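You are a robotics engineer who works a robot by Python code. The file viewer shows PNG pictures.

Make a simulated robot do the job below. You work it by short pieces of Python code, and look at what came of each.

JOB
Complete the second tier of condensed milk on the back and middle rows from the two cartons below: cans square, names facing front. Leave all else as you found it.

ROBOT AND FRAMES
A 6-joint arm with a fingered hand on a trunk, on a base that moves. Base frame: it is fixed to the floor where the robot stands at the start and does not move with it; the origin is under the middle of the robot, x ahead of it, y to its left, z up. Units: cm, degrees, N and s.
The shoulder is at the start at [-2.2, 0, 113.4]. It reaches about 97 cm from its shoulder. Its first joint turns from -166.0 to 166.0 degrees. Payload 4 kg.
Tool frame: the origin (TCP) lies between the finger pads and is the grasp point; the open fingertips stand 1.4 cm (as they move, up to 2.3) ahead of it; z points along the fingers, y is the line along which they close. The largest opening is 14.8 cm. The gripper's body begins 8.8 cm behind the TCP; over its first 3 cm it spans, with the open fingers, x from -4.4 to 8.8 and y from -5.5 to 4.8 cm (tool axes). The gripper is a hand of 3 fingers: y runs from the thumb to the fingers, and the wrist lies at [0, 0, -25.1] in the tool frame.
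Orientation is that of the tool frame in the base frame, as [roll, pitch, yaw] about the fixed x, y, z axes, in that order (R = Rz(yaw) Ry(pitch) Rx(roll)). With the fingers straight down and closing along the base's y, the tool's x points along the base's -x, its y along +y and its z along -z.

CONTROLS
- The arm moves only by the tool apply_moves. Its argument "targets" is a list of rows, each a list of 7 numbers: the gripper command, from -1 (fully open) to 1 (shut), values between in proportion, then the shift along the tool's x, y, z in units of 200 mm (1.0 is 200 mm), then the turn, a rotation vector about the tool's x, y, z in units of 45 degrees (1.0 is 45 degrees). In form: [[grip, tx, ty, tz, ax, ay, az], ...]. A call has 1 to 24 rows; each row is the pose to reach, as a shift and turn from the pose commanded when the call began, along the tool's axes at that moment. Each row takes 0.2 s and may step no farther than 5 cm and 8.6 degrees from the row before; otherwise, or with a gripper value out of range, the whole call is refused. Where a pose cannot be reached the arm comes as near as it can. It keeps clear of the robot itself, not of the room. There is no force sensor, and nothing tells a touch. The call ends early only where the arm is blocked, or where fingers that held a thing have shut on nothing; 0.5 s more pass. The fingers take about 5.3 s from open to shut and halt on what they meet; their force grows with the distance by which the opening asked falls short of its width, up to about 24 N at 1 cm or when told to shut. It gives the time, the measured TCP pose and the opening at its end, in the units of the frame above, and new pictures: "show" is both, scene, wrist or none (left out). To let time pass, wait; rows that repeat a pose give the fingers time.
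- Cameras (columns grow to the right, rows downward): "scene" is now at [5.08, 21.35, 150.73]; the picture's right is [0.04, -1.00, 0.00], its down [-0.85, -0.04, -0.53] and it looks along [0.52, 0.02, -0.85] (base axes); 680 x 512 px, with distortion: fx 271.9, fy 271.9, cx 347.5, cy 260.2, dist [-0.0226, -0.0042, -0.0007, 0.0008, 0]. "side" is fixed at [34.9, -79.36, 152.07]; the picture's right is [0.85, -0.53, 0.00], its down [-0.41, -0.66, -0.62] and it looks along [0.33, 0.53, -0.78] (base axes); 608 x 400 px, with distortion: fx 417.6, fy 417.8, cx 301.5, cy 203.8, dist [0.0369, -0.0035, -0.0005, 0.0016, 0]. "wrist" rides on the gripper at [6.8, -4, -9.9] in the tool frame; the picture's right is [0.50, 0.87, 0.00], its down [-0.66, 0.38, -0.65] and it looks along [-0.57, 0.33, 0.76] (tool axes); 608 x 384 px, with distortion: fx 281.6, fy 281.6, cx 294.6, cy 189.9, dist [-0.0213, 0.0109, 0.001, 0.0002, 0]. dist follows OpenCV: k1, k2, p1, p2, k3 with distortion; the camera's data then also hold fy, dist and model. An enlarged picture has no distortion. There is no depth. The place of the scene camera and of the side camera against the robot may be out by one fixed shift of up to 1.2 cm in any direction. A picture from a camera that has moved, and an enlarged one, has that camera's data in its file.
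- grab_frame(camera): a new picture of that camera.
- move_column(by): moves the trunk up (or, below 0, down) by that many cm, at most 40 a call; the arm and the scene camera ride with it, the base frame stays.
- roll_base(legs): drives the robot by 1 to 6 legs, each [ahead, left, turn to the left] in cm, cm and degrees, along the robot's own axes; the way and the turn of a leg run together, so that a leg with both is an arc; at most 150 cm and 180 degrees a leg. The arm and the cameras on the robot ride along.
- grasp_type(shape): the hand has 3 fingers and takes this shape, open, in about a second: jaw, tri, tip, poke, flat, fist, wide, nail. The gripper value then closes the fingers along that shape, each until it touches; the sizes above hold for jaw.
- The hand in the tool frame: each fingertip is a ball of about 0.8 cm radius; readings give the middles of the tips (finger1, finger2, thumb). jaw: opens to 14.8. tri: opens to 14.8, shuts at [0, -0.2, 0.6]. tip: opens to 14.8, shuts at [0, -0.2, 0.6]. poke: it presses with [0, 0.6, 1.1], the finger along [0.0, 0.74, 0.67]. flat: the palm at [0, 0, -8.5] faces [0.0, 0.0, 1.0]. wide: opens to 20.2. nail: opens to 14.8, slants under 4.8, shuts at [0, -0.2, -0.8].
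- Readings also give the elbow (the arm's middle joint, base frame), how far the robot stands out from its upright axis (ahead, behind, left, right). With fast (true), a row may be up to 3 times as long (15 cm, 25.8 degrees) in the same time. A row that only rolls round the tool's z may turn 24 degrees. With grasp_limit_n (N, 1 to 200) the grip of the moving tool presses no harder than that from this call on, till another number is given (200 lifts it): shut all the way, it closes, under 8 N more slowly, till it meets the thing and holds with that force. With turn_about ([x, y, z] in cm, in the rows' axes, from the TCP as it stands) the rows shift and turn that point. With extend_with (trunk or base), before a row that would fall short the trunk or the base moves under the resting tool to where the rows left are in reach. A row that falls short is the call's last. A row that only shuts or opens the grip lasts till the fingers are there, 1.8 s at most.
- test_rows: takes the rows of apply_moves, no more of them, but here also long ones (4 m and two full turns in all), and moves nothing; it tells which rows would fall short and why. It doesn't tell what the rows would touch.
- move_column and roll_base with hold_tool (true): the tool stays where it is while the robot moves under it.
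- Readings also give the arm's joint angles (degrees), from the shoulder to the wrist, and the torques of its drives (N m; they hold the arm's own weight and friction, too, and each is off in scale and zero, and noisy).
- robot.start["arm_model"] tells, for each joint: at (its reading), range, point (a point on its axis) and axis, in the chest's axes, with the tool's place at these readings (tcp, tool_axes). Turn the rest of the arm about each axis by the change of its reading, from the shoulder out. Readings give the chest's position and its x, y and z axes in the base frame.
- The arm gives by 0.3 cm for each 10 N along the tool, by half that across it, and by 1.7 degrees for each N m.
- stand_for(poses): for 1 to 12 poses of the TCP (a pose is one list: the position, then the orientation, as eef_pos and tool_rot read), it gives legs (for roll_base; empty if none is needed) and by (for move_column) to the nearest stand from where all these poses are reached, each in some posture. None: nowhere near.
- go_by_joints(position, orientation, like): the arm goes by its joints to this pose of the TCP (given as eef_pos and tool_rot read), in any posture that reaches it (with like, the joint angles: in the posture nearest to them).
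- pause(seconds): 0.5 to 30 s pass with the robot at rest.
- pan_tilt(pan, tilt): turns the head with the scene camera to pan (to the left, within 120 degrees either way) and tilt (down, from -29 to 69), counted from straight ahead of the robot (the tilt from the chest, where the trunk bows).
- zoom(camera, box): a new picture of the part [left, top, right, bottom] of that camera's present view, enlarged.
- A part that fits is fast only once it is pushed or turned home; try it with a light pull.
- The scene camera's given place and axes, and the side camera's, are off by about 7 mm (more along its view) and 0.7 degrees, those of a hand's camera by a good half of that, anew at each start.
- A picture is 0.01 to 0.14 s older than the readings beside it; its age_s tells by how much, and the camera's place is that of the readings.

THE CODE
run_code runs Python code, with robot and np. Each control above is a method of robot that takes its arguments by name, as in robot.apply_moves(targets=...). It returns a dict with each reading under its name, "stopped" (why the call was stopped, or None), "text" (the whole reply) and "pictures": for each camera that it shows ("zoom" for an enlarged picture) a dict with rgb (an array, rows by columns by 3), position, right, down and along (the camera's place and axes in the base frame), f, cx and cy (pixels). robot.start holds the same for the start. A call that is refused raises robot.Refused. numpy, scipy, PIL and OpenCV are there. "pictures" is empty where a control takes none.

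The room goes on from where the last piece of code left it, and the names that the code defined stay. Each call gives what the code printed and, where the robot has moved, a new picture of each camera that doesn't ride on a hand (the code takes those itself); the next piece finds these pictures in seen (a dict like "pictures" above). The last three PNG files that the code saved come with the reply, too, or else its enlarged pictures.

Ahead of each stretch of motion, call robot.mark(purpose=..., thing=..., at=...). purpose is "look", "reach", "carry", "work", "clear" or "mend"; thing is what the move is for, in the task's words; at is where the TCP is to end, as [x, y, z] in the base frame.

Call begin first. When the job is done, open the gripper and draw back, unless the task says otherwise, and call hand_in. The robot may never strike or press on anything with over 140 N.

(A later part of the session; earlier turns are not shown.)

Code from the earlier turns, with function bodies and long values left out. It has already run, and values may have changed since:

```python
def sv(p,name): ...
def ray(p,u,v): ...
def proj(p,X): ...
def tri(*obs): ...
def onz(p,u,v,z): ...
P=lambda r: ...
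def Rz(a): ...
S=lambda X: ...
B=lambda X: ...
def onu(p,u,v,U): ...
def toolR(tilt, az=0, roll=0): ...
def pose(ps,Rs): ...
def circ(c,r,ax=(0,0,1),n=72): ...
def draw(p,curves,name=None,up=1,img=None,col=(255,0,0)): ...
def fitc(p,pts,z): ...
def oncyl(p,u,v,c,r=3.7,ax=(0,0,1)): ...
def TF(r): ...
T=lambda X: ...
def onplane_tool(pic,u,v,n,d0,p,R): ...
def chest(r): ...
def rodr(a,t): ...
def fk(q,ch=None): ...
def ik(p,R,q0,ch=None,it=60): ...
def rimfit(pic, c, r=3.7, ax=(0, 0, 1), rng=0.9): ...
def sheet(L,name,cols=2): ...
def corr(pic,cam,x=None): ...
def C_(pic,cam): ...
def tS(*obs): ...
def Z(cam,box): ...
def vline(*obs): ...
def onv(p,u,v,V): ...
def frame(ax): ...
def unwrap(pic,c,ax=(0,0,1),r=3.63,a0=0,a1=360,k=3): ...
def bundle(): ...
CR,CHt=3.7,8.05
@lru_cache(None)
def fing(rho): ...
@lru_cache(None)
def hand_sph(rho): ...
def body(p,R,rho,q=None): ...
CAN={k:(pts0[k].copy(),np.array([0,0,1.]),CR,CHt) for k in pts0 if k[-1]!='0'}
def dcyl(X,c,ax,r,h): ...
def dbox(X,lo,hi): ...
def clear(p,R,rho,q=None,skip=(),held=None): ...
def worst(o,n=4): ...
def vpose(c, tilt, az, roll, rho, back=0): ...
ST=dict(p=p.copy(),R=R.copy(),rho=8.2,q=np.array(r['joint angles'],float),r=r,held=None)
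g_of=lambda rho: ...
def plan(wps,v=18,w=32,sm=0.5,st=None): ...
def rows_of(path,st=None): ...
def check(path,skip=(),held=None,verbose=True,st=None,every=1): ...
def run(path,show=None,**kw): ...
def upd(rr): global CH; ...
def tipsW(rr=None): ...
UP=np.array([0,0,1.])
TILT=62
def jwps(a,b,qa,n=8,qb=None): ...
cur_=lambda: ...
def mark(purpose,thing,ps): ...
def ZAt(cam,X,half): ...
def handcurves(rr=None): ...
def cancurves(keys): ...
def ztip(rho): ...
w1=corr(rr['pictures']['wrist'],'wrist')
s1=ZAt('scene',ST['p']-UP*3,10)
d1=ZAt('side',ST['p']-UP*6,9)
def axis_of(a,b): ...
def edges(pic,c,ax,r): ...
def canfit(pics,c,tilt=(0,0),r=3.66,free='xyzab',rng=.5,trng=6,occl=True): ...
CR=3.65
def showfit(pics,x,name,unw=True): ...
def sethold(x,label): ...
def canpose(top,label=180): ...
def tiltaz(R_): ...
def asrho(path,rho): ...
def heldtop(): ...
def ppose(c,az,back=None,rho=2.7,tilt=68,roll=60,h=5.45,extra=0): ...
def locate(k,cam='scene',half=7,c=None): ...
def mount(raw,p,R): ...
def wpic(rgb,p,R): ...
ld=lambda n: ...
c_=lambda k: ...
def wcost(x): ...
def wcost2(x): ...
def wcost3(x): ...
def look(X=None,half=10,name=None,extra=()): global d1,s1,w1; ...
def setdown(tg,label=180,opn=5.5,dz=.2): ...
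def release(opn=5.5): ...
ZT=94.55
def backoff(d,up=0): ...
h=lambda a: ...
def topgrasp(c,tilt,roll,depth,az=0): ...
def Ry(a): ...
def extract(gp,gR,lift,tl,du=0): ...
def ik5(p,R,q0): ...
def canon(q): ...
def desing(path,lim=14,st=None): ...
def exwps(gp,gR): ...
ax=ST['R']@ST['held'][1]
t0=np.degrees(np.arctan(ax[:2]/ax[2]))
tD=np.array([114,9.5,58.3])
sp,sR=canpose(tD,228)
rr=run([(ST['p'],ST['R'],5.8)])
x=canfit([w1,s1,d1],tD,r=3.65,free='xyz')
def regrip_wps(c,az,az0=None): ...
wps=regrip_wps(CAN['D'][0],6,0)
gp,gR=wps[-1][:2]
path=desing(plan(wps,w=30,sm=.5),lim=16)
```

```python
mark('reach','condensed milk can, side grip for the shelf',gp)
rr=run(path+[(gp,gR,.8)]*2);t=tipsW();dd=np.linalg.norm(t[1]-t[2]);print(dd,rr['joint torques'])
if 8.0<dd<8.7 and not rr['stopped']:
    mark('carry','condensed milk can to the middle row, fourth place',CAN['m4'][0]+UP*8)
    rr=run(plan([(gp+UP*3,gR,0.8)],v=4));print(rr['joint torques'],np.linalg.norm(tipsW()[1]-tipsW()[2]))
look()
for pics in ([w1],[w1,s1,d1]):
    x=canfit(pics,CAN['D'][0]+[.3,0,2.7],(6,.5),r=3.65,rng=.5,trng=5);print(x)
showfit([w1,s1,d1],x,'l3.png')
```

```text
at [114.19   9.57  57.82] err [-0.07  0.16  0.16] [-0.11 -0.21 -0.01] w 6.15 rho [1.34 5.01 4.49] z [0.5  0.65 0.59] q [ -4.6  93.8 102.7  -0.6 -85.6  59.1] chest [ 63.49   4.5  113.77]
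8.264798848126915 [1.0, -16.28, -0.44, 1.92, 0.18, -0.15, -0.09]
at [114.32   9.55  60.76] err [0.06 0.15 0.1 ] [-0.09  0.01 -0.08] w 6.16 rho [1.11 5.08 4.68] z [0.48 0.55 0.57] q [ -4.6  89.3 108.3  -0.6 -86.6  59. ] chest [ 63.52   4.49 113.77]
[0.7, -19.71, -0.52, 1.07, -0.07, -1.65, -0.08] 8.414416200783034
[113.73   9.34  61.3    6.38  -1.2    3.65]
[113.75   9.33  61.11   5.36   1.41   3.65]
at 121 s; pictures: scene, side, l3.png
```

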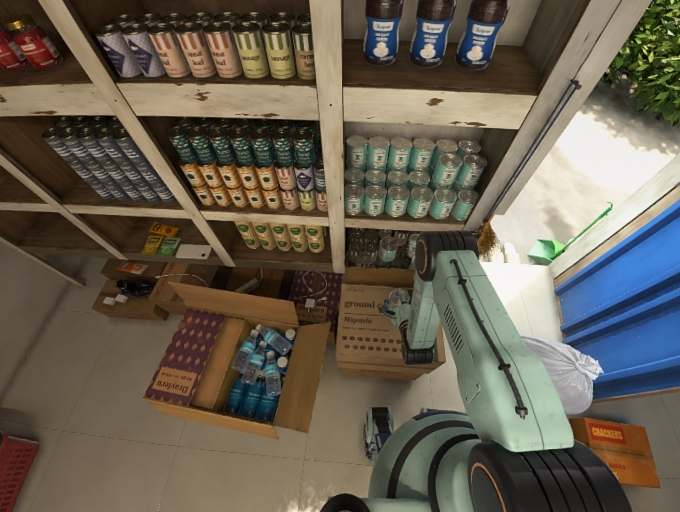

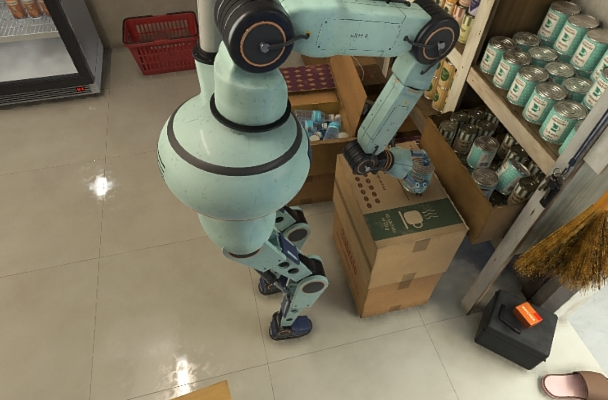

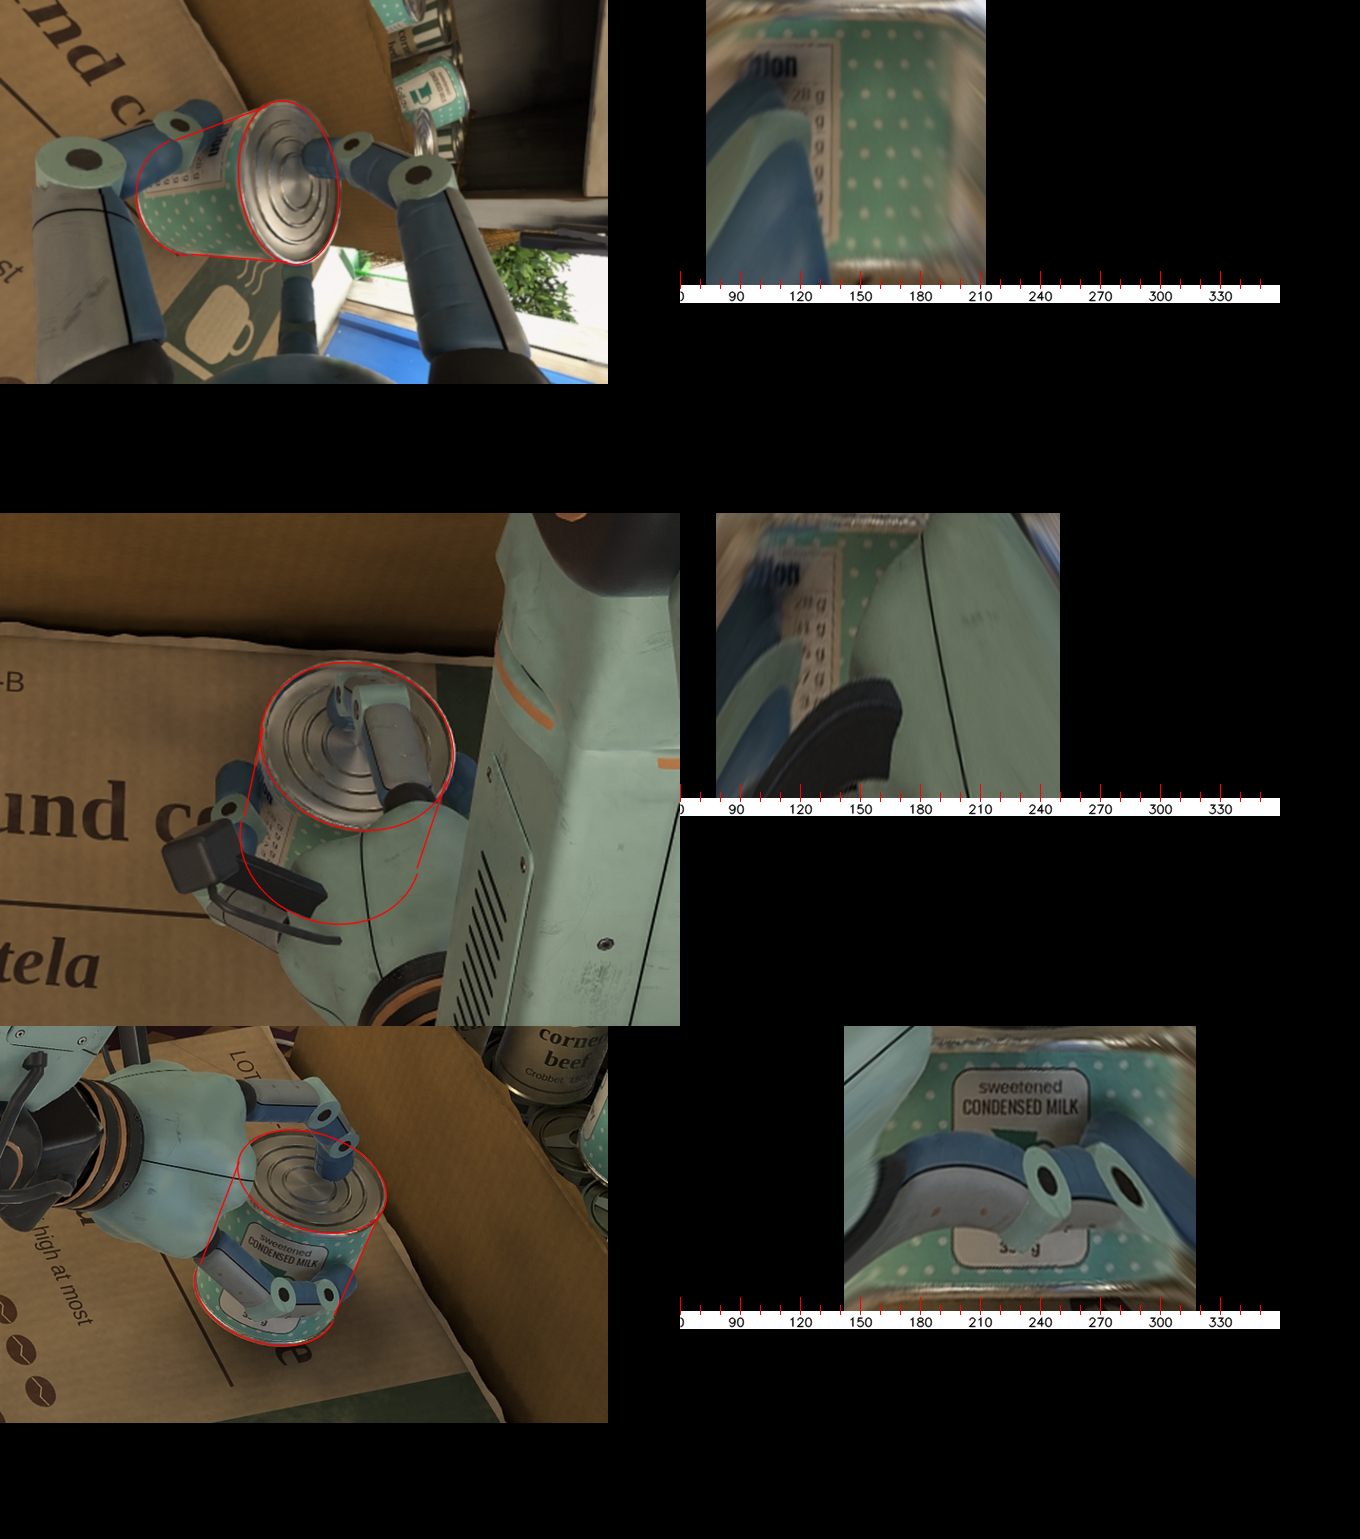

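```python
x=np.array([113.75,9.33,61.1,5.6,.8,3.65]);sethold(x,229);del CAN['D']
tg=np.r_[CAN['m4'][0][:2],ZT]+[-.05,-.1,0]
sp,sR=canpose(tg);print(tiltaz(sR))
wps=[(ST['p']+UP*7,ST['R'],.8),(*canpose([120,12,86],198),.8),(*canpose([130,13,ZT+2.8]),.8),(*canpose([140.5,9.5,ZT+1.5]),.8,12),(*canpose(tg+[-1.3,.9,.9]),.8,8)]
path=plan(wps,v=18,w=34,sm=.6);check(asrho(path,5.0),held=ST['held'],verbose=False)
print(worst(clear(sp,sR,5.55)))
mark('carry','condensed milk can to the middle row, fourth place',sp)
rr=run(path);print(rr['joint torques'])
look(half=9,name='k1.png',extra=cancurves(['t3','t4','u5','m3','f4'])+[circ(heldtop(),3.65)])
x=canfit([w1],heldtop(),r=3.65);print(x,heldtop())
if np.linalg.norm(x[:3]-heldtop())<.6 and np.abs(x[3:5]).max()<4 and not rr['stopped']:
    setdown(tg,dz=.3)
    mark('clear','condensed milk can on the middle row',ST['p']);release()
    look(half=9);x=canfit([w1],tg,r=3.65,free='xyz');print(x,tg)
    sheet([draw(w1,cancurves(['t3','t4','m3'])+edges(w1,x[:3],UP,3.65)),draw(d1,[circ(CAN['m4'][0]+UP*8.07,3.68)])],'k2.png')
```

```text
held (array([ 0.12,  0.1 , -0.66]), array([ 0.8 ,  0.46, -0.38]), array([-0.58,  0.45, -0.68]))
(np.float64(67.65249912259057), np.float64(-42.86536460404075))
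rows 24 maxdq 10 q [-14.  62.  59.  88. -52.   2.] [(1.2, 'f4', 'held@23'), (1.2, 'm3', 'held@23'), (1.21, 'm4', 'held@23'), (1.4, 'f3', 'held@20'), (1.48, 't4', 'held@23'), (1.52, 't3', 'f2l2@23')]
[(0.35, 't3', 'f2l2'), (0.9, 'u5', 'f1l2'), (1.07, 't4', 'f2l2'), (3.99, 'face', 'wrist')]
at [147.12   5.18  95.07] err [-0.08  0.13  0.01] [ 0.21 -0.16 -0.06] w 6.12 rho [1.06 5.08 4.49] z [0.42 0.55 0.53] q [-13.9  62.   59.9  87.3 -51.9   3. ] chest [ 63.54   4.49 113.77]
[0.86, -28.96, -0.17, -8.38, -1.27, -0.89, -0.12]
[146.87   5.47  95.73   1.53  -0.41   3.65] [146.78   5.41  95.45]
at [148.31   4.29  94.21] err [-0.19  0.14  0.35] [ 0.04 -0.2   0.1 ] w 6.11 rho [1.16 4.92 4.49] z [0.49 0.52 0.53] q [-12.8  65.3  54.8  88.1 -51.    0.7] chest [ 63.51   4.49 113.77]
torques [0.54, -26.31, -0.35, -6.57, -0.68, -0.58, 0.05]
at [148.4    4.24  93.86] err [-0.1   0.09 -0.  ] [ 0.18 -0.27 -0.14] w 9.68 rho [5.49 5.58 5.47] z [0.63 0.61 0.59] q [-12.8  65.4  54.7  88.2 -51.    0.7] chest [ 63.5    4.49 113.77]
torques [0.41, -26.52, -0.31, -6.79, -0.61, -0.36, -0.06]
[148.09   4.73  94.74   0.     0.     3.65] [148.08   4.51  94.55]
at 129 s; pictures: scene, side, k1.png, k2.png
```

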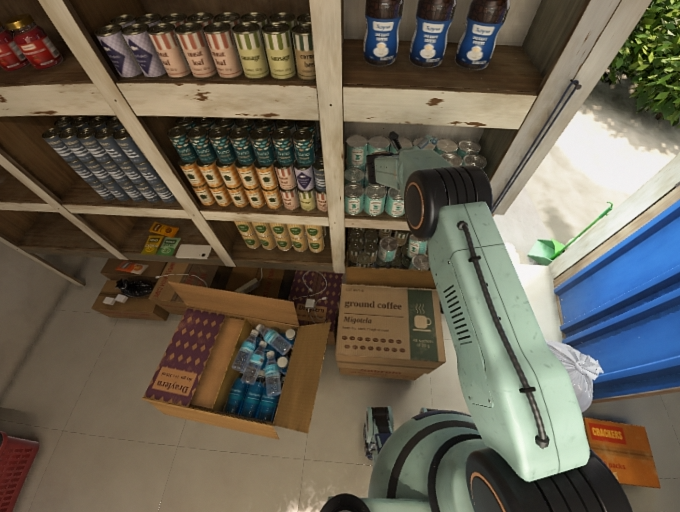

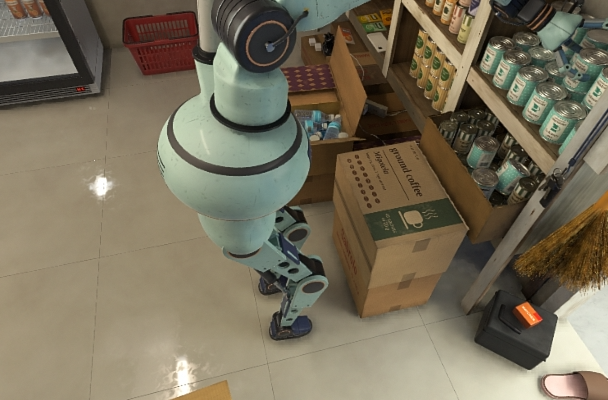

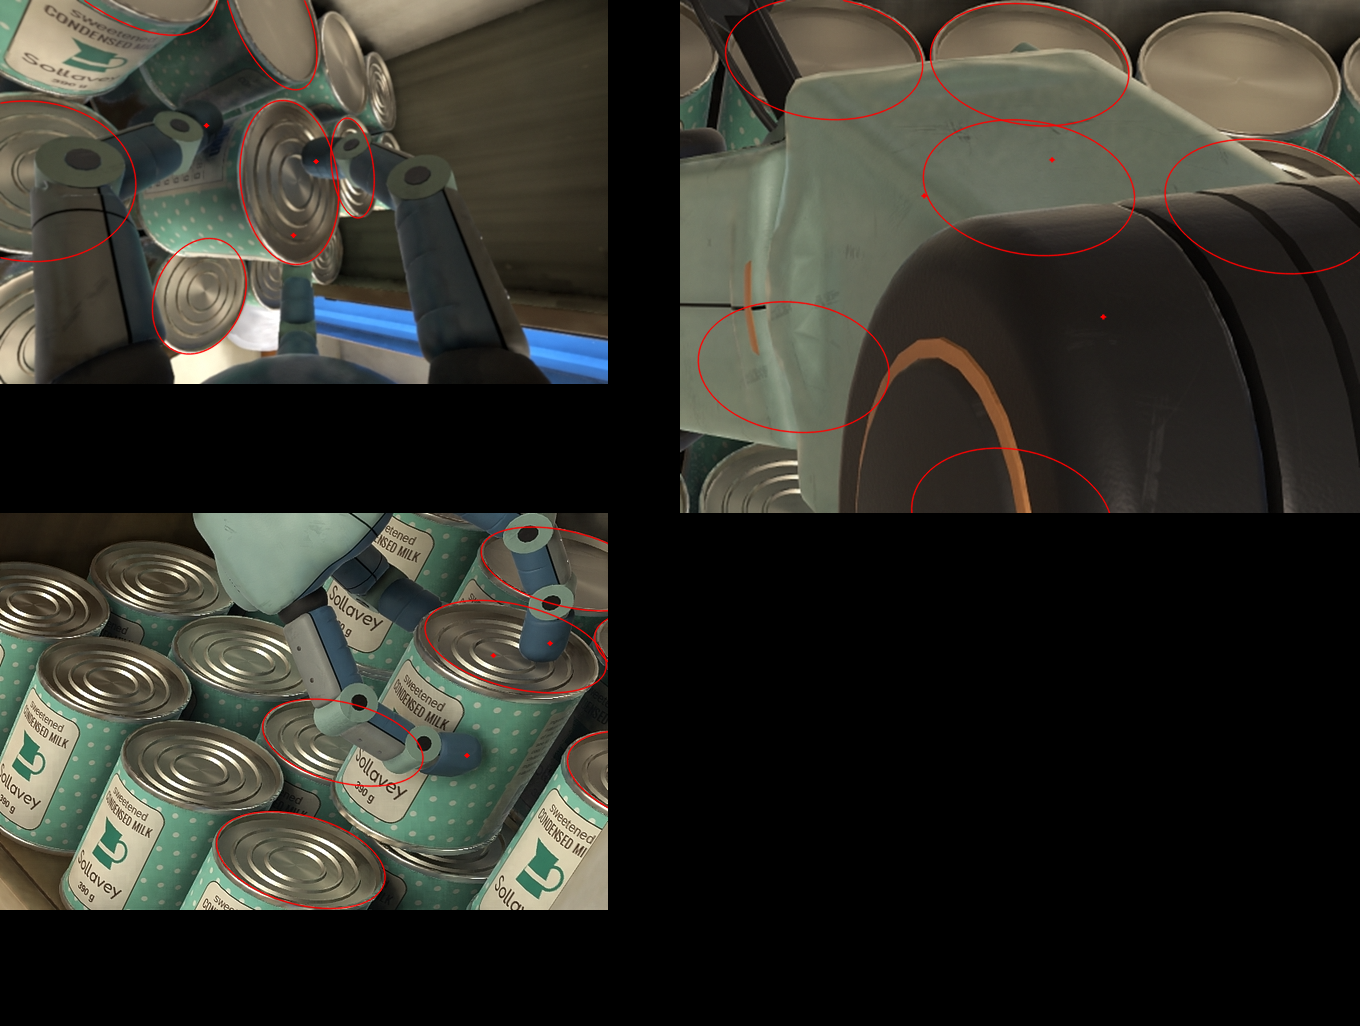

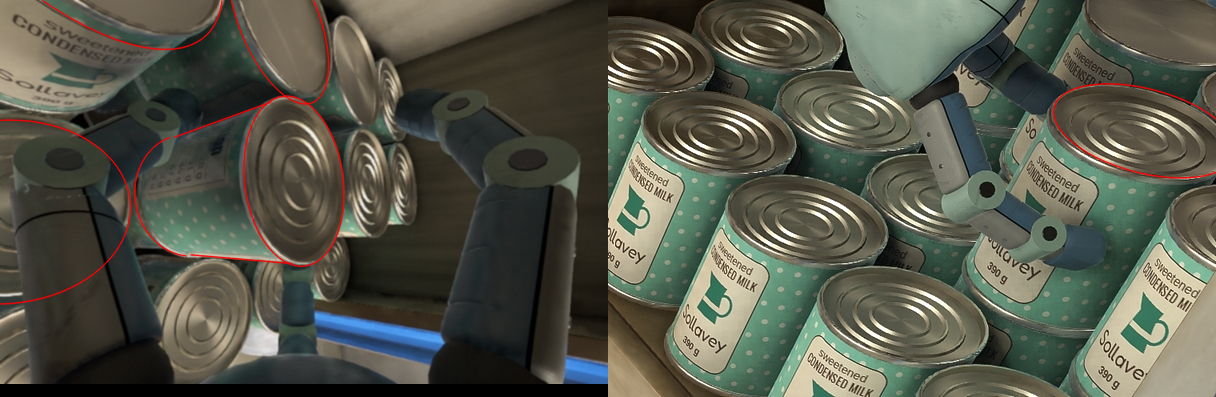

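```python
CAN['u4']=(np.array([148.05,4.6,94.27]),UP,CR,CHt)
print(locate('E','side')[0],CAN['E'][0],locate('F','side')[0])
gp,gR,rho=topgrasp(np.array([128.85,.02,62.32]),3,-60,1.05)
w_out=[(backoff(5,.8),ST['R'],5.5,7),(np.array([137.5,10.5,96.]),toolR(66,-34,55),5.5,14),(np.array([127,8,92.]),toolR(58,-18,30),5.3,18)]
w_in=[(np.array([122,2,80.]),toolR(40,-4,-20),5.1),(*extract(gp,gR,9,21,-1),4.9),(*extract(gp,gR,5.0,14,-.9),4.85,7),(*extract(gp,gR,2.1,3),4.8,6)]
path=desing(plan(w_out+w_in,v=20,w=36,sm=.6));check(path,every=4);
```

```text
[128.74   0.    62.05] [128.82   0.04  62.05] [134.95  12.12  62.05]
0 [148.3   4.3  93.9] 5.5 [-13.  65.  55.  88. -51.   1.]  [(0.3, 'u4', 'f2l2'), (0.47, 't3', 'f2l2')]
4 [144.7   7.3  94.7] 5.5 [-16.  59.  67.  85. -53.   7.]  [(2.2, 'u4', 'f2l2'), (3.47, 't3', 'f2l2')]
8 [135.9  10.   95.3] 5.47 [-18.  45.  97.  67. -50.  18.]  [(4.88, 'f3', 'f2l2'), (5.17, 'f2', 'f2l2')]
12 [128.1   8.1  92.1] 5.32 [-14.  38. 118.  42. -47.  17.]  [(8.8, 'f3', 'f2l2'), (10.39, 'f4', 'f2l2')]
16 [124.9   5.5  87. ] 5.22 [ -6.  40. 124.  20. -43.   5.]  [(8.63, 'f3', 'f0l2'), (8.94, 'f4', 'f0l2')]
20 [122.7   2.8  81.6] 5.13 [  1.  44. 122.   5. -36. -13.]  [(9.93, 'board', 'f1l2'), (10.47, 'f5', 'f1l2')]
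24 [123.1   1.1  76.2] 5.01 [  5.  50. 113.  -7. -24. -32.]  [(6.66, 'board', 'f1l2'), (8.31, 'f5', 'f1l2')]
28 [124.7   0.1  71. ] 4.9 [  5.  57. 100.  -8.  -8. -54.]  [(3.78, 'board', 'f1l2'), (6.88, 'f5', 'f1l1')]
32 [127.2   0.   66.4] 4.84 [  4.  66.  82.   2.  11. -66.]  [(1.27, 'board', 'f1l1'), (2.61, 'ofront', 'f0l2')]
36 [128.7   0.   63.9] 4.8 [  5.  74.  66.   2.  27. -66.]  [(0.75, 'E', 'f0l2'), (0.99, 'ofront', 'f0l2')]
rows 37 maxdq 8 q [  5.  74.  66.   2.  27. -66.] [(0.3, 'u4', 'f2l2@0'), (0.47, 't3', 'f2l2@0'), (0.75, 'E', 'f0l2@36'), (0.99, 'ofront', 'f0l2@36'), (1.13, 'u5', 'f1l2@0'), (1.26, 'board', 'f1l0@35')]
at 129 s; pictures: 254_zoom.png, 256_zoom.png
```

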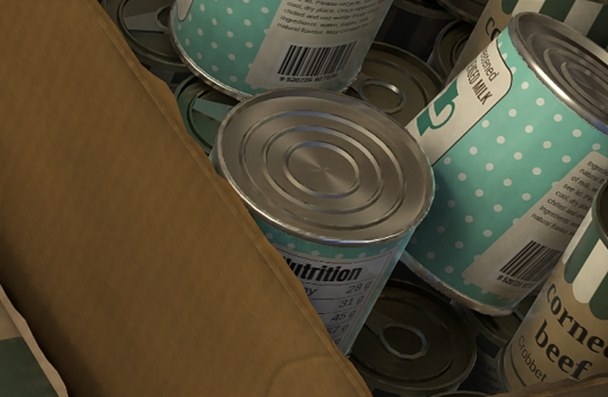

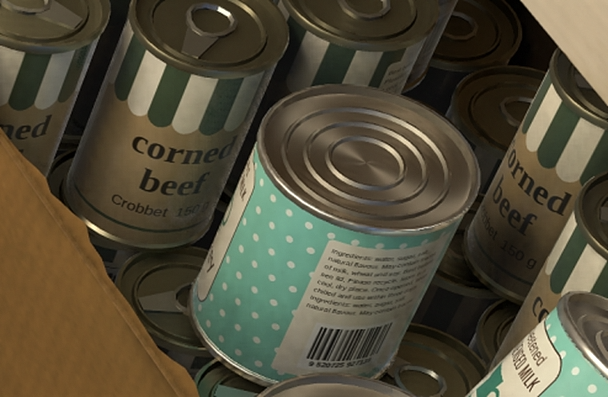

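```python
CAN['F']=(np.array([134.95,12.12,62.05]),UP,CR,CHt)
mark('clear','condensed milk can on the middle row',path[12][0]);run(path[:13])
mark('reach','front right condensed milk can in the open carton',gp);rr=run(path[13:]);print(rr['time_s'])
look(CAN['E'][0]+[2,0,1],half=9,name='m1.png',extra=cancurves(['E','F','G','cb5']))
print(canfit([w1],CAN['E'][0],r=3.65,free='xyz'),CAN['E'][0])
K=ZAt('scene',[149,8,90],17);draw(K,[circ(CAN['m4'][0],3.7),circ(CAN['m4'][0]+UP*8.07,3.7)],'l2.png',up=2);
```

```text
at [127.92   8.19  92.25] err [-0.13  0.07  0.12] [-0.09 -0.15 -0.2 ] w 9.0 rho [5.35 5.29 5.27] z [0.6  0.65 0.63] q [-14.1  38.2 118.7  42.  -47.2  17.3] chest [ 63.51   4.49 113.77]
at [128.64   0.09  63.96] err [-0.08  0.07  0.05] [-0.2  -0.12  0.17] w 8.11 rho [4.83 4.86 4.85] z [0.59 0.63 0.58] q [  4.4  73.7  66.3   1.6  26.9 -65.5] chest [ 63.5    4.49 113.77]
137.6
[128.82  -0.12  62.38   0.     0.     3.65] [128.82   0.04  62.05]
at 138 s; pictures: scene, side, m1.png, l2.png
```

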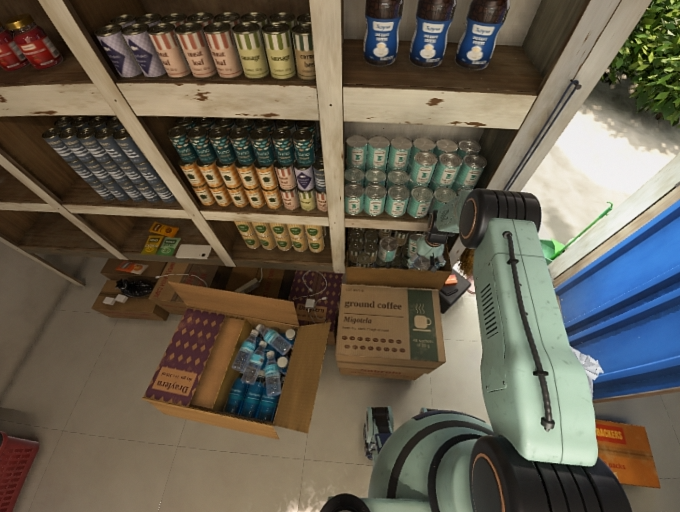

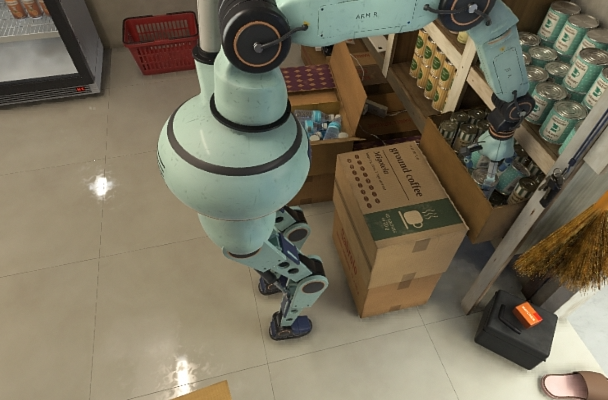

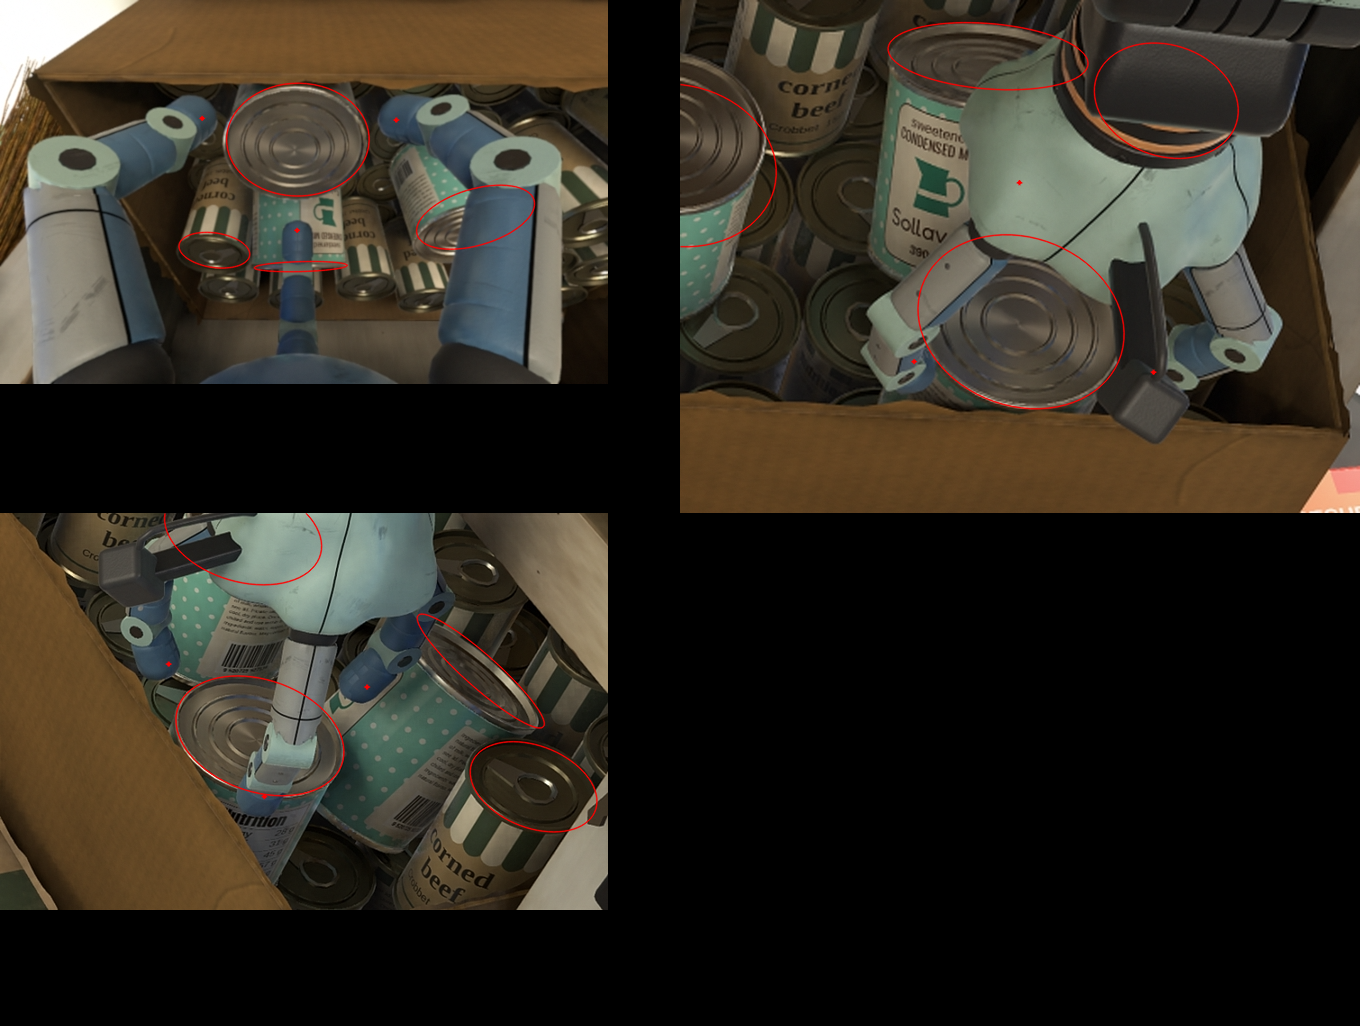

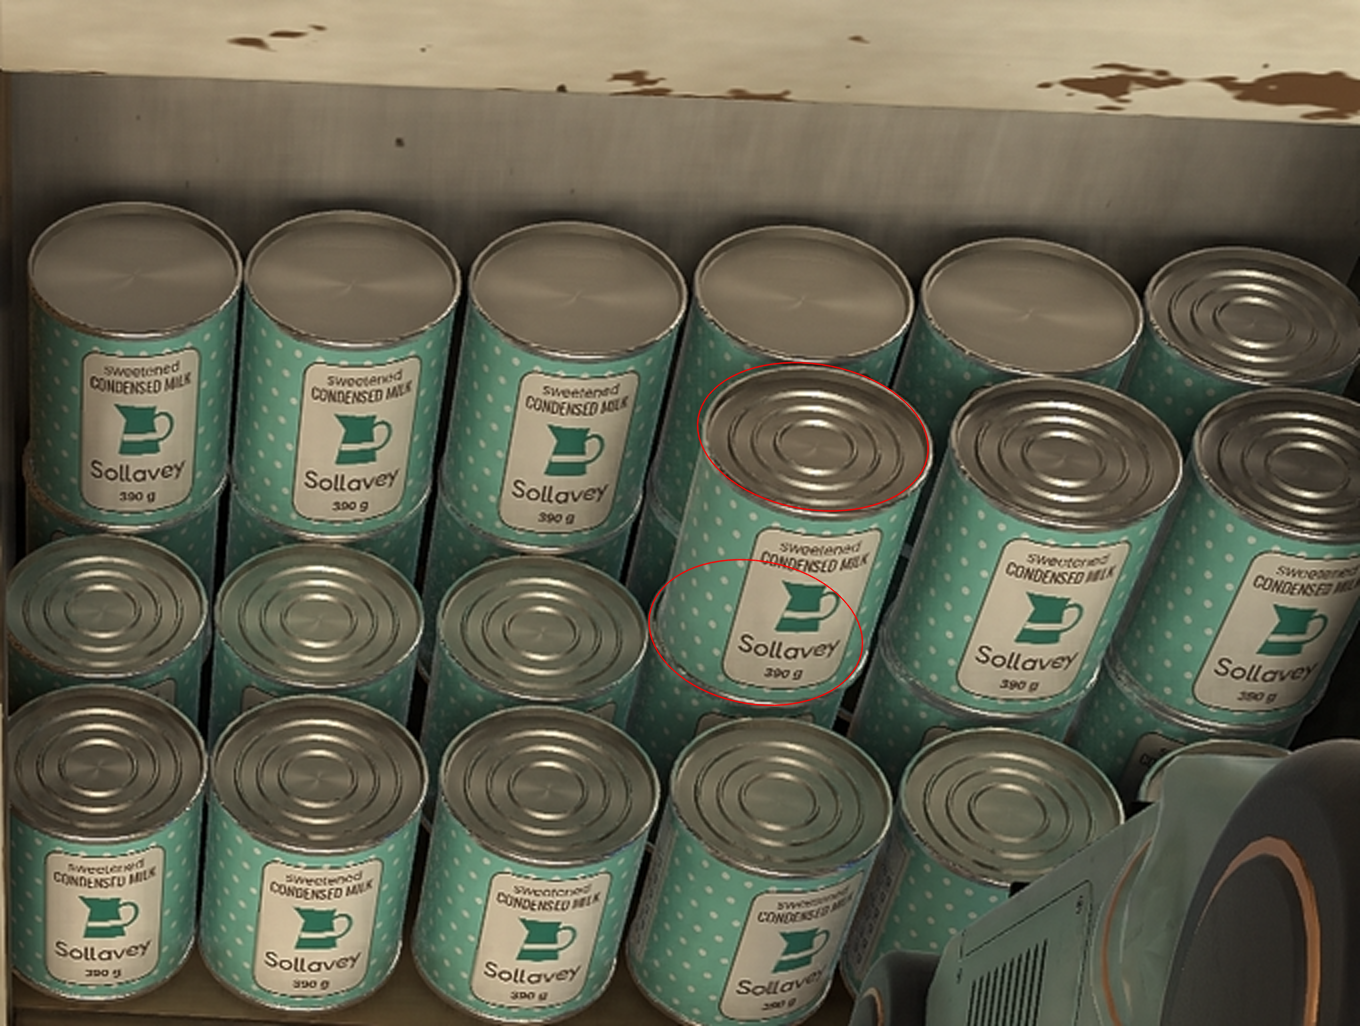

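```python
gp,gR,rho=topgrasp(np.array([128.88,-.05,62.3]),3,-60,1.05)
path=plan([(gp+UP*1.3,gR,4.8,4),(gp+UP*.45,gR,4.8,3),(gp,gR,4.5,2)],sm=.3);check(path,verbose=False)
mark('reach','front right condensed milk can in the open carton',gp)
rr=run(path+[(gp,gR,.8)]);print(rr['joint torques'],rr['time_s'])
look(CAN['E'][0]+[2,0,1],half=9,name='m1.png',extra=cancurves(['E','G','cb5']))
if 6.5<rr['grip_width']<7.0 and not rr['stopped']:
    sethold(np.array([128.78,-.05,62.33,0,0,3.65]),21);CE=CAN.pop('E')
    path=plan(exwps(gp,gR),w=14,sm=.4);check(asrho(path,4.25),held=ST['held'],verbose=False)
    mark('carry','condensed milk can out of the open carton, to turn its name forward',[114,8,57.6])
    rr=run(path);print(rr['joint torques'])
    look([129,2,64],half=13,name='n1.png',extra=cancurves(['cb4','cb5']))
    ax=ST['R']@ST['held'][1];t0=np.degrees(np.arctan(ax[:2]/ax[2]))
    x=canfit([w1,d1],heldtop(),t0,r=3.65);print(x,heldtop(),t0);showfit([w1,d1],x,'n2.png')
```

```text
rows 6 maxdq 3 q [  4.  79.  57.   1.  34. -65.] [(-0.14, 'G', 'f1l2@5'), (-0.1, 'ofront', 'f2l2@5'), (-0.06, 'E', 'f0l2@5'), (1.21, 'board', 'palm@2'), (3.53, 'cb5', 'f1l2@3'), (4.34, 'oright', 'f2l2@3')]
at [128.82  -0.06  61.72] err [-0.03 -0.01  0.12] [ 0.12 -0.19  0.09] w 6.76 rho [3.97 4.38 4.15] z [0.51 0.52 0.61] q [  4.5  78.7  58.2   1.6  32.8 -65.3] chest [ 63.5    4.49 113.77]
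[1.11, -22.5, -0.27, -3.39, -0.12, 0.6, -0.16] 140.0
held (array([ 0.03, -0.02, -0.73]), array([-0.05,  0.03, -1.  ]), array([-0.63,  0.78,  0.05]))
rows 21 maxdq 5 q [  5.  55.  96.  15.   7. -80.] [(-0.02, 'ofront', 'held@0'), (0.08, 'G', 'f1l2@0'), (0.51, 'board', 'f1l1@9'), (3.69, 'cb5', 'f1l2@0'), (4.21, 'f5', 'palm@5'), (4.53, 'carton', 'held@0')]
at [124.06  -0.02  72.67] err [-0.07  0.03  0.02] [ 0.22  0.05 -0.15] w 6.78 rho [3.97 4.4  4.15] z [0.51 0.5  0.61] q [  5.3  55.1  96.1  15.6   7.1 -79.8] chest [ 63.53   4.49 113.77]
[0.96, -25.45, -0.54, -4.37, -0.07, -0.31, -0.08]
[123.76  -0.11  73.34 -12.66   0.28   3.65] [123.91  -0.05  73.34] [-12.  -0.]
at 145 s; pictures: scene, side, m1.png, n1.png, n2.png
```

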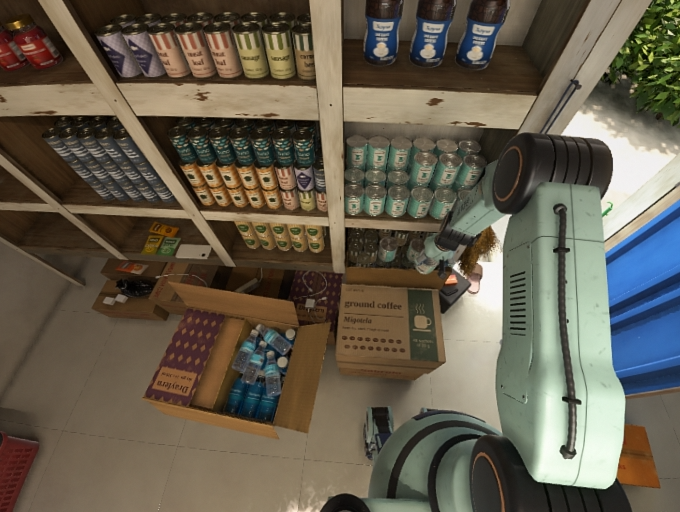

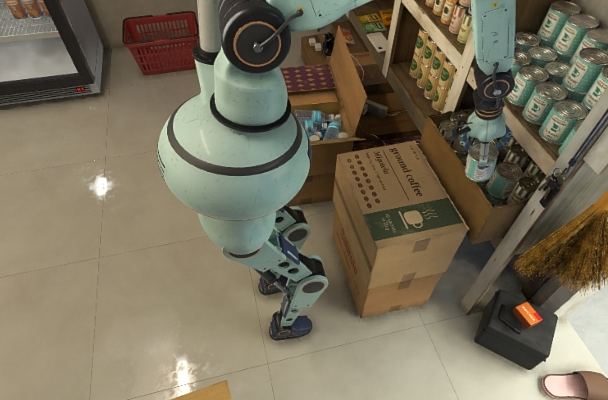

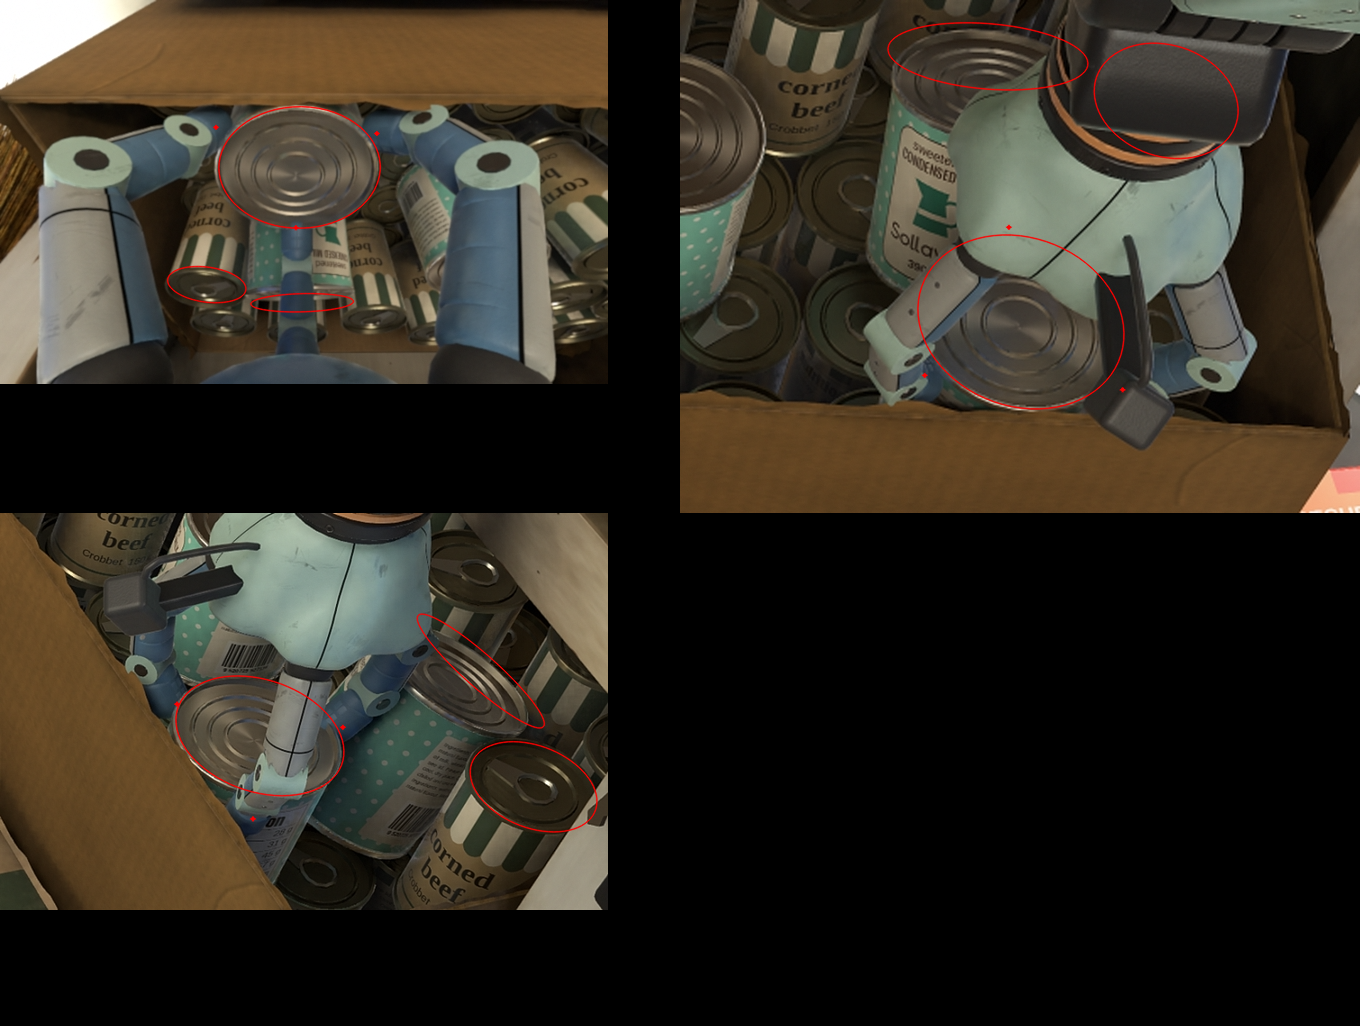

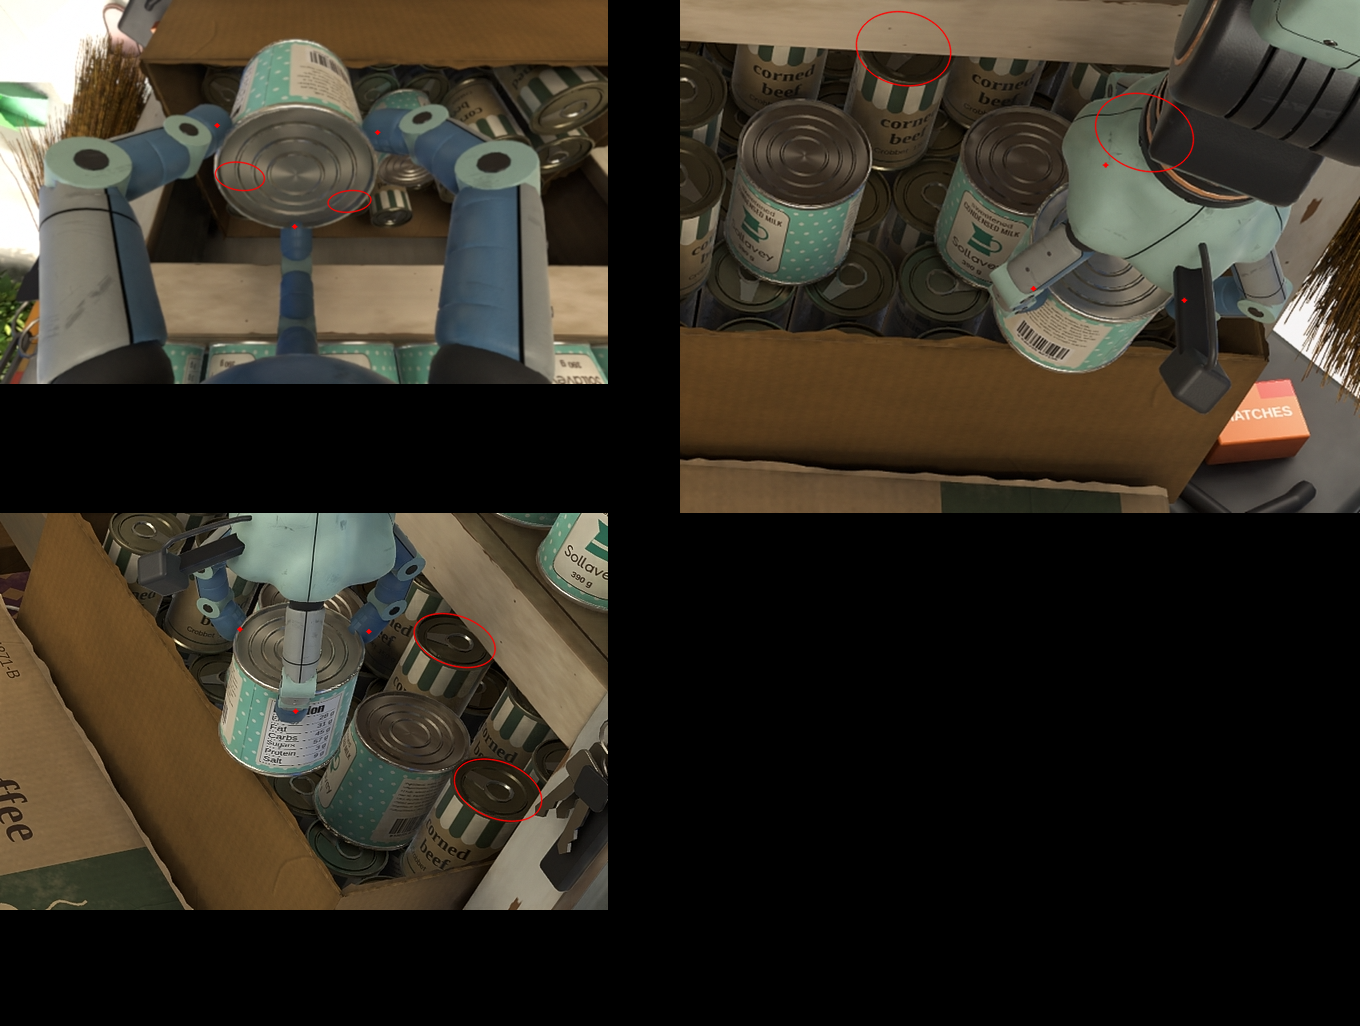

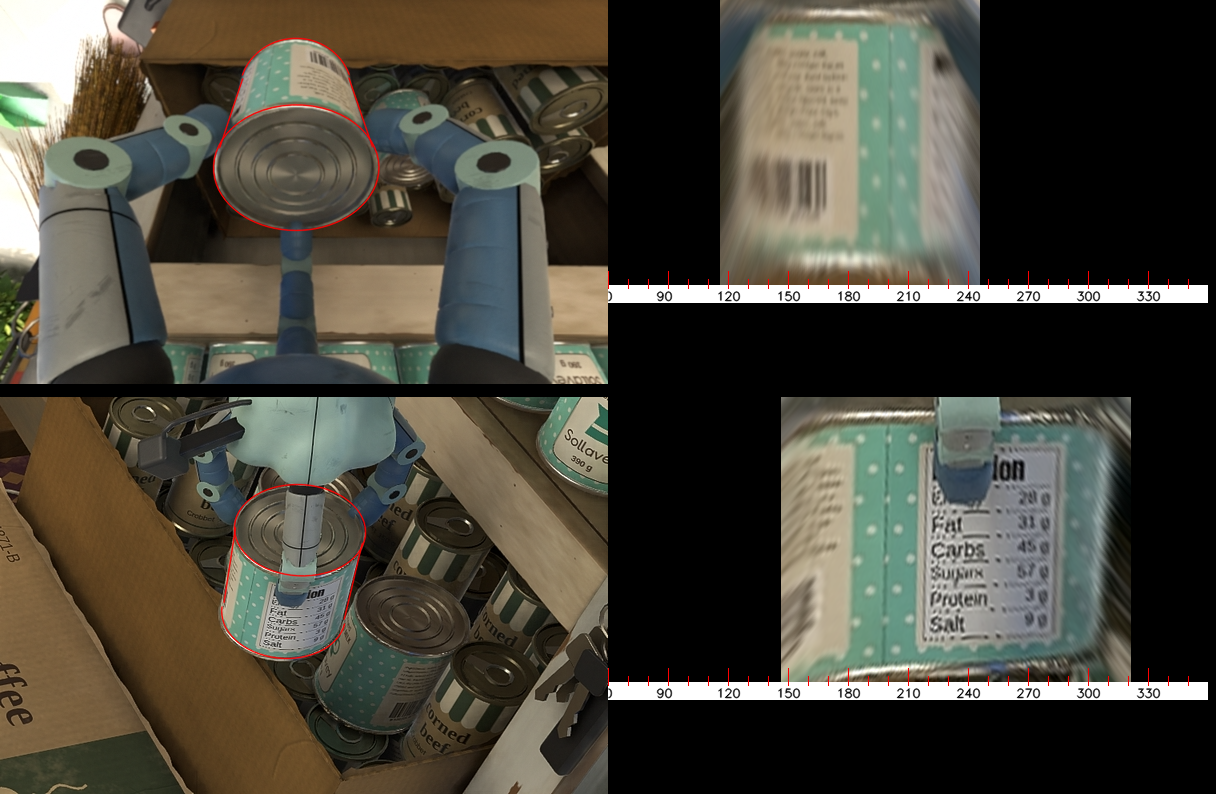

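```python
CAN['G']=(np.array([135.6,.3,62.05]),UP,CR,CHt)
sp,sR=canpose(tD,229)
wps=[(*canpose([117.5,3,72],335),.8),(*canpose([114.3,7.5,65],268),.8),(*canpose(tD+UP*1.5,229),.8,10),(sp-UP*.05,sR,.8,2.5)]
path=plan(wps,v=16,w=41,sm=.5);check(asrho(path,4.25),held=ST['held'],every=4)
mark('carry','condensed milk can onto the closed carton, name turned forward',sp)
rr=run(path);print(rr['joint torques'])
mark('clear','condensed milk can on the closed carton',ST['p'])
rr=run([(ST['p'],ST['R'],5.8)]);print(rr['joint torques'])
look();x=canfit([w1,s1,d1],tD,r=3.65,free='xyz');print(x,canfit([w1],tD,r=3.65,free='xyz'));showfit([w1,d1],x,'n2.png')
CAN['E']=(np.r_[x[:2],58.28],UP,CR,CHt)
wps=regrip_wps(CAN['E'][0],6,6);gp,gR=wps[-1][:2]
path=desing(plan(wps,w=32,sm=.5),lim=16);check(path);
```

```text
0 [123.9   0.1  72.6] 4.25 [  5.  55.  96.  12.   7. -75.]  [(3.38, 'ofront', 'held'), (4.59, 'board', 'f1l2')]
4 [120.    1.8  71.8] 4.25 [  2.  55.  98.  -9.  14. -24.]  [(2.97, 'ofront', 'held'), (8.37, 'G', 'held')]
8 [116.9   3.9  69.8] 4.25 [-0. 57. 98. -9. 17. 10.]  [(4.09, 'ofront', 'held'), (11.86, 'G', 'held')]
12 [115.3   6.   66.5] 4.25 [ -3.  61.  97. -12.  16.  47.]  [(5.55, 'ofront', 'held'), (9.09, 'carton', 'held')]
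16 [114.2   8.   62.8] 4.25 [ -5.  66.  93. -11.  16.  79.]  [(4.0, 'ofront', 'f0l2'), (5.47, 'carton', 'held')]
20 [113.9   9.4  58.9] 4.25 [ -6.  72.  88.  -7.  16. 104.]  [(1.58, 'carton', 'held'), (4.06, 'ofront', 'f0l1')]
24 [113.9   9.5  57.5] 4.25 [ -6.  74.  86.  -7.  16. 105.]  [(0.15, 'carton', 'held'), (4.03, 'ofront', 'f0l1')]
rows 25 maxdq 16 q [ -6.  74.  86.  -7.  16. 105.] [(0.15, 'carton', 'held@24'), (2.97, 'ofront', 'held@4'), (4.59, 'board', 'f1l2@0'), (5.13, 'G', 'held@0'), (6.91, 'f5', 'f1l1@0'), (7.43, 'f4', 'f1l1@0')]
at [113.88   9.58  58.02] err [-0.05  0.11  0.5 ] [-0.1   0.11 -0.02] w 6.78 rho [3.97 4.34 4.15] z [0.51 0.5  0.61] q [ -5.9  73.6  86.5  -7.   15.8 105.1] chest [ 63.47   4.48 113.78]
[0.61, -19.55, -0.34, -2.06, 0.11, -0.11, -0.11]
at [114.     9.51  57.52] err [ 0.06  0.04 -0.  ] [-0.1   0.11 -0.02] w 9.8 rho [5.79 5.78 5.76] z [0.61 0.63 0.55] q [ -5.9  74.1  86.2  -7.   15.7 105.1] chest [ 63.5    4.49 113.77]
[0.69, -22.75, -0.36, -1.98, 0.0, 0.17, -0.05]
[113.5    9.62  58.09   0.     0.     3.65] [114.02   9.59  58.64   0.     0.     3.65]
0 [113.9   9.5  57.5] 5.8 [ -5.  74.  87.  -5.  15. 102.]  [(1.08, 'E', 'f1l2'), (3.49, 'ofront', 'f0l1')]
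1 [113.9   9.5  57.6] 5.8 [-5. 73. 89. -3. 11. 96.]  [(1.09, 'E', 'f1l2'), (3.46, 'ofront', 'f0l1')]
2 [113.9   9.5  57.7] 5.8 [-5. 73. 92. -1.  5. 89.]  [(1.09, 'E', 'f1l2'), (3.4, 'ofront', 'f0l2')]
3 [113.9   9.5  57.8] 5.8 [-5. 72. 95. -1. -1. 83.]  [(1.08, 'E', 'f1l2'), (3.31, 'ofront', 'f0l2')]
4 [113.8   9.6  57.9] 5.8 [-5. 72. 98.  3. -7. 74.]  [(1.07, 'E', 'f1l2'), (3.31, 'ofront', 'f0l2')]
5 [113.8   9.6  58. ] 5.8 [ -5.  72. 100.   5. -12.  67.]  [(1.07, 'E', 'f1l2'), (3.39, 'ofront', 'f0l2')]
6 [113.8   9.6  58.1] 5.8 [ -6.  72. 102.   7. -18.  60.]  [(1.09, 'E', 'f1l2'), (3.55, 'ofront', 'f0l2')]
7 [113.8   9.6  58.2] 5.8 [ -6.  73. 104.   3. -24.  59.]  [(1.05, 'E', 'f1l2'), (3.77, 'ofront', 'f0l2')]
8 [113.8   9.7  58.2] 5.8 [ -5.  74. 107.   1. -33.  59.]  [(0.97, 'E', 'f1l2'), (4.07, 'ofront', 'f0l2')]
9 [113.9   9.7  58.2] 5.8 [ -5.  76. 108.   1. -43.  59.]  [(0.86, 'E', 'f1l2'), (4.48, 'ofront', 'f0l2')]
10 [114.    9.7  58.2] 5.8 [ -5.  79. 109.   0. -53.  59.]  [(0.76, 'E', 'f1l2'), (4.76, 'ofront', 'f0l2')]
11 [114.1   9.7  58.1] 5.8 [ -5.  82. 109.   0. -62.  59.]  [(0.69, 'E', 'f1l2'), (4.82, 'carton', 'f1l2')]
12 [114.1   9.7  58. ] 5.8 [ -5.  86. 108.  -0. -71.  59.]  [(0.64, 'E', 'f1l2'), (4.5, 'carton', 'f1l2')]
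13 [114.1   9.7  57.8] 5.8 [ -5.  90. 105.  -0. -79.  59.]  [(0.6, 'E', 'f1l2'), (4.21, 'carton', 'f1l2')]
14 [114.1   9.7  57.7] 5.8 [ -5.  93. 103.  -0. -84.  59.]  [(0.59, 'E', 'f1l2'), (4.04, 'carton', 'f1l2')]
15 [114.1   9.7  57.7] 5.8 [ -5.  94. 103.  -0. -86.  59.]  [(0.58, 'E', 'f1l2'), (3.98, 'carton', 'f1l2')]
rows 16 maxdq 10 q [ -5.  94. 103.  -0. -86.  59.] [(0.58, 'E', 'f1l2@15'), (3.31, 'ofront', 'f0l2@3'), (3.98, 'carton', 'f1l2@15'), (8.17, 'cb1', 'cam@0'), (9.46, 'F', 'cam@0'), (10.64, 'cb2', 'cam@0')]
at 151 s; pictures: scene, side, n2.png
```

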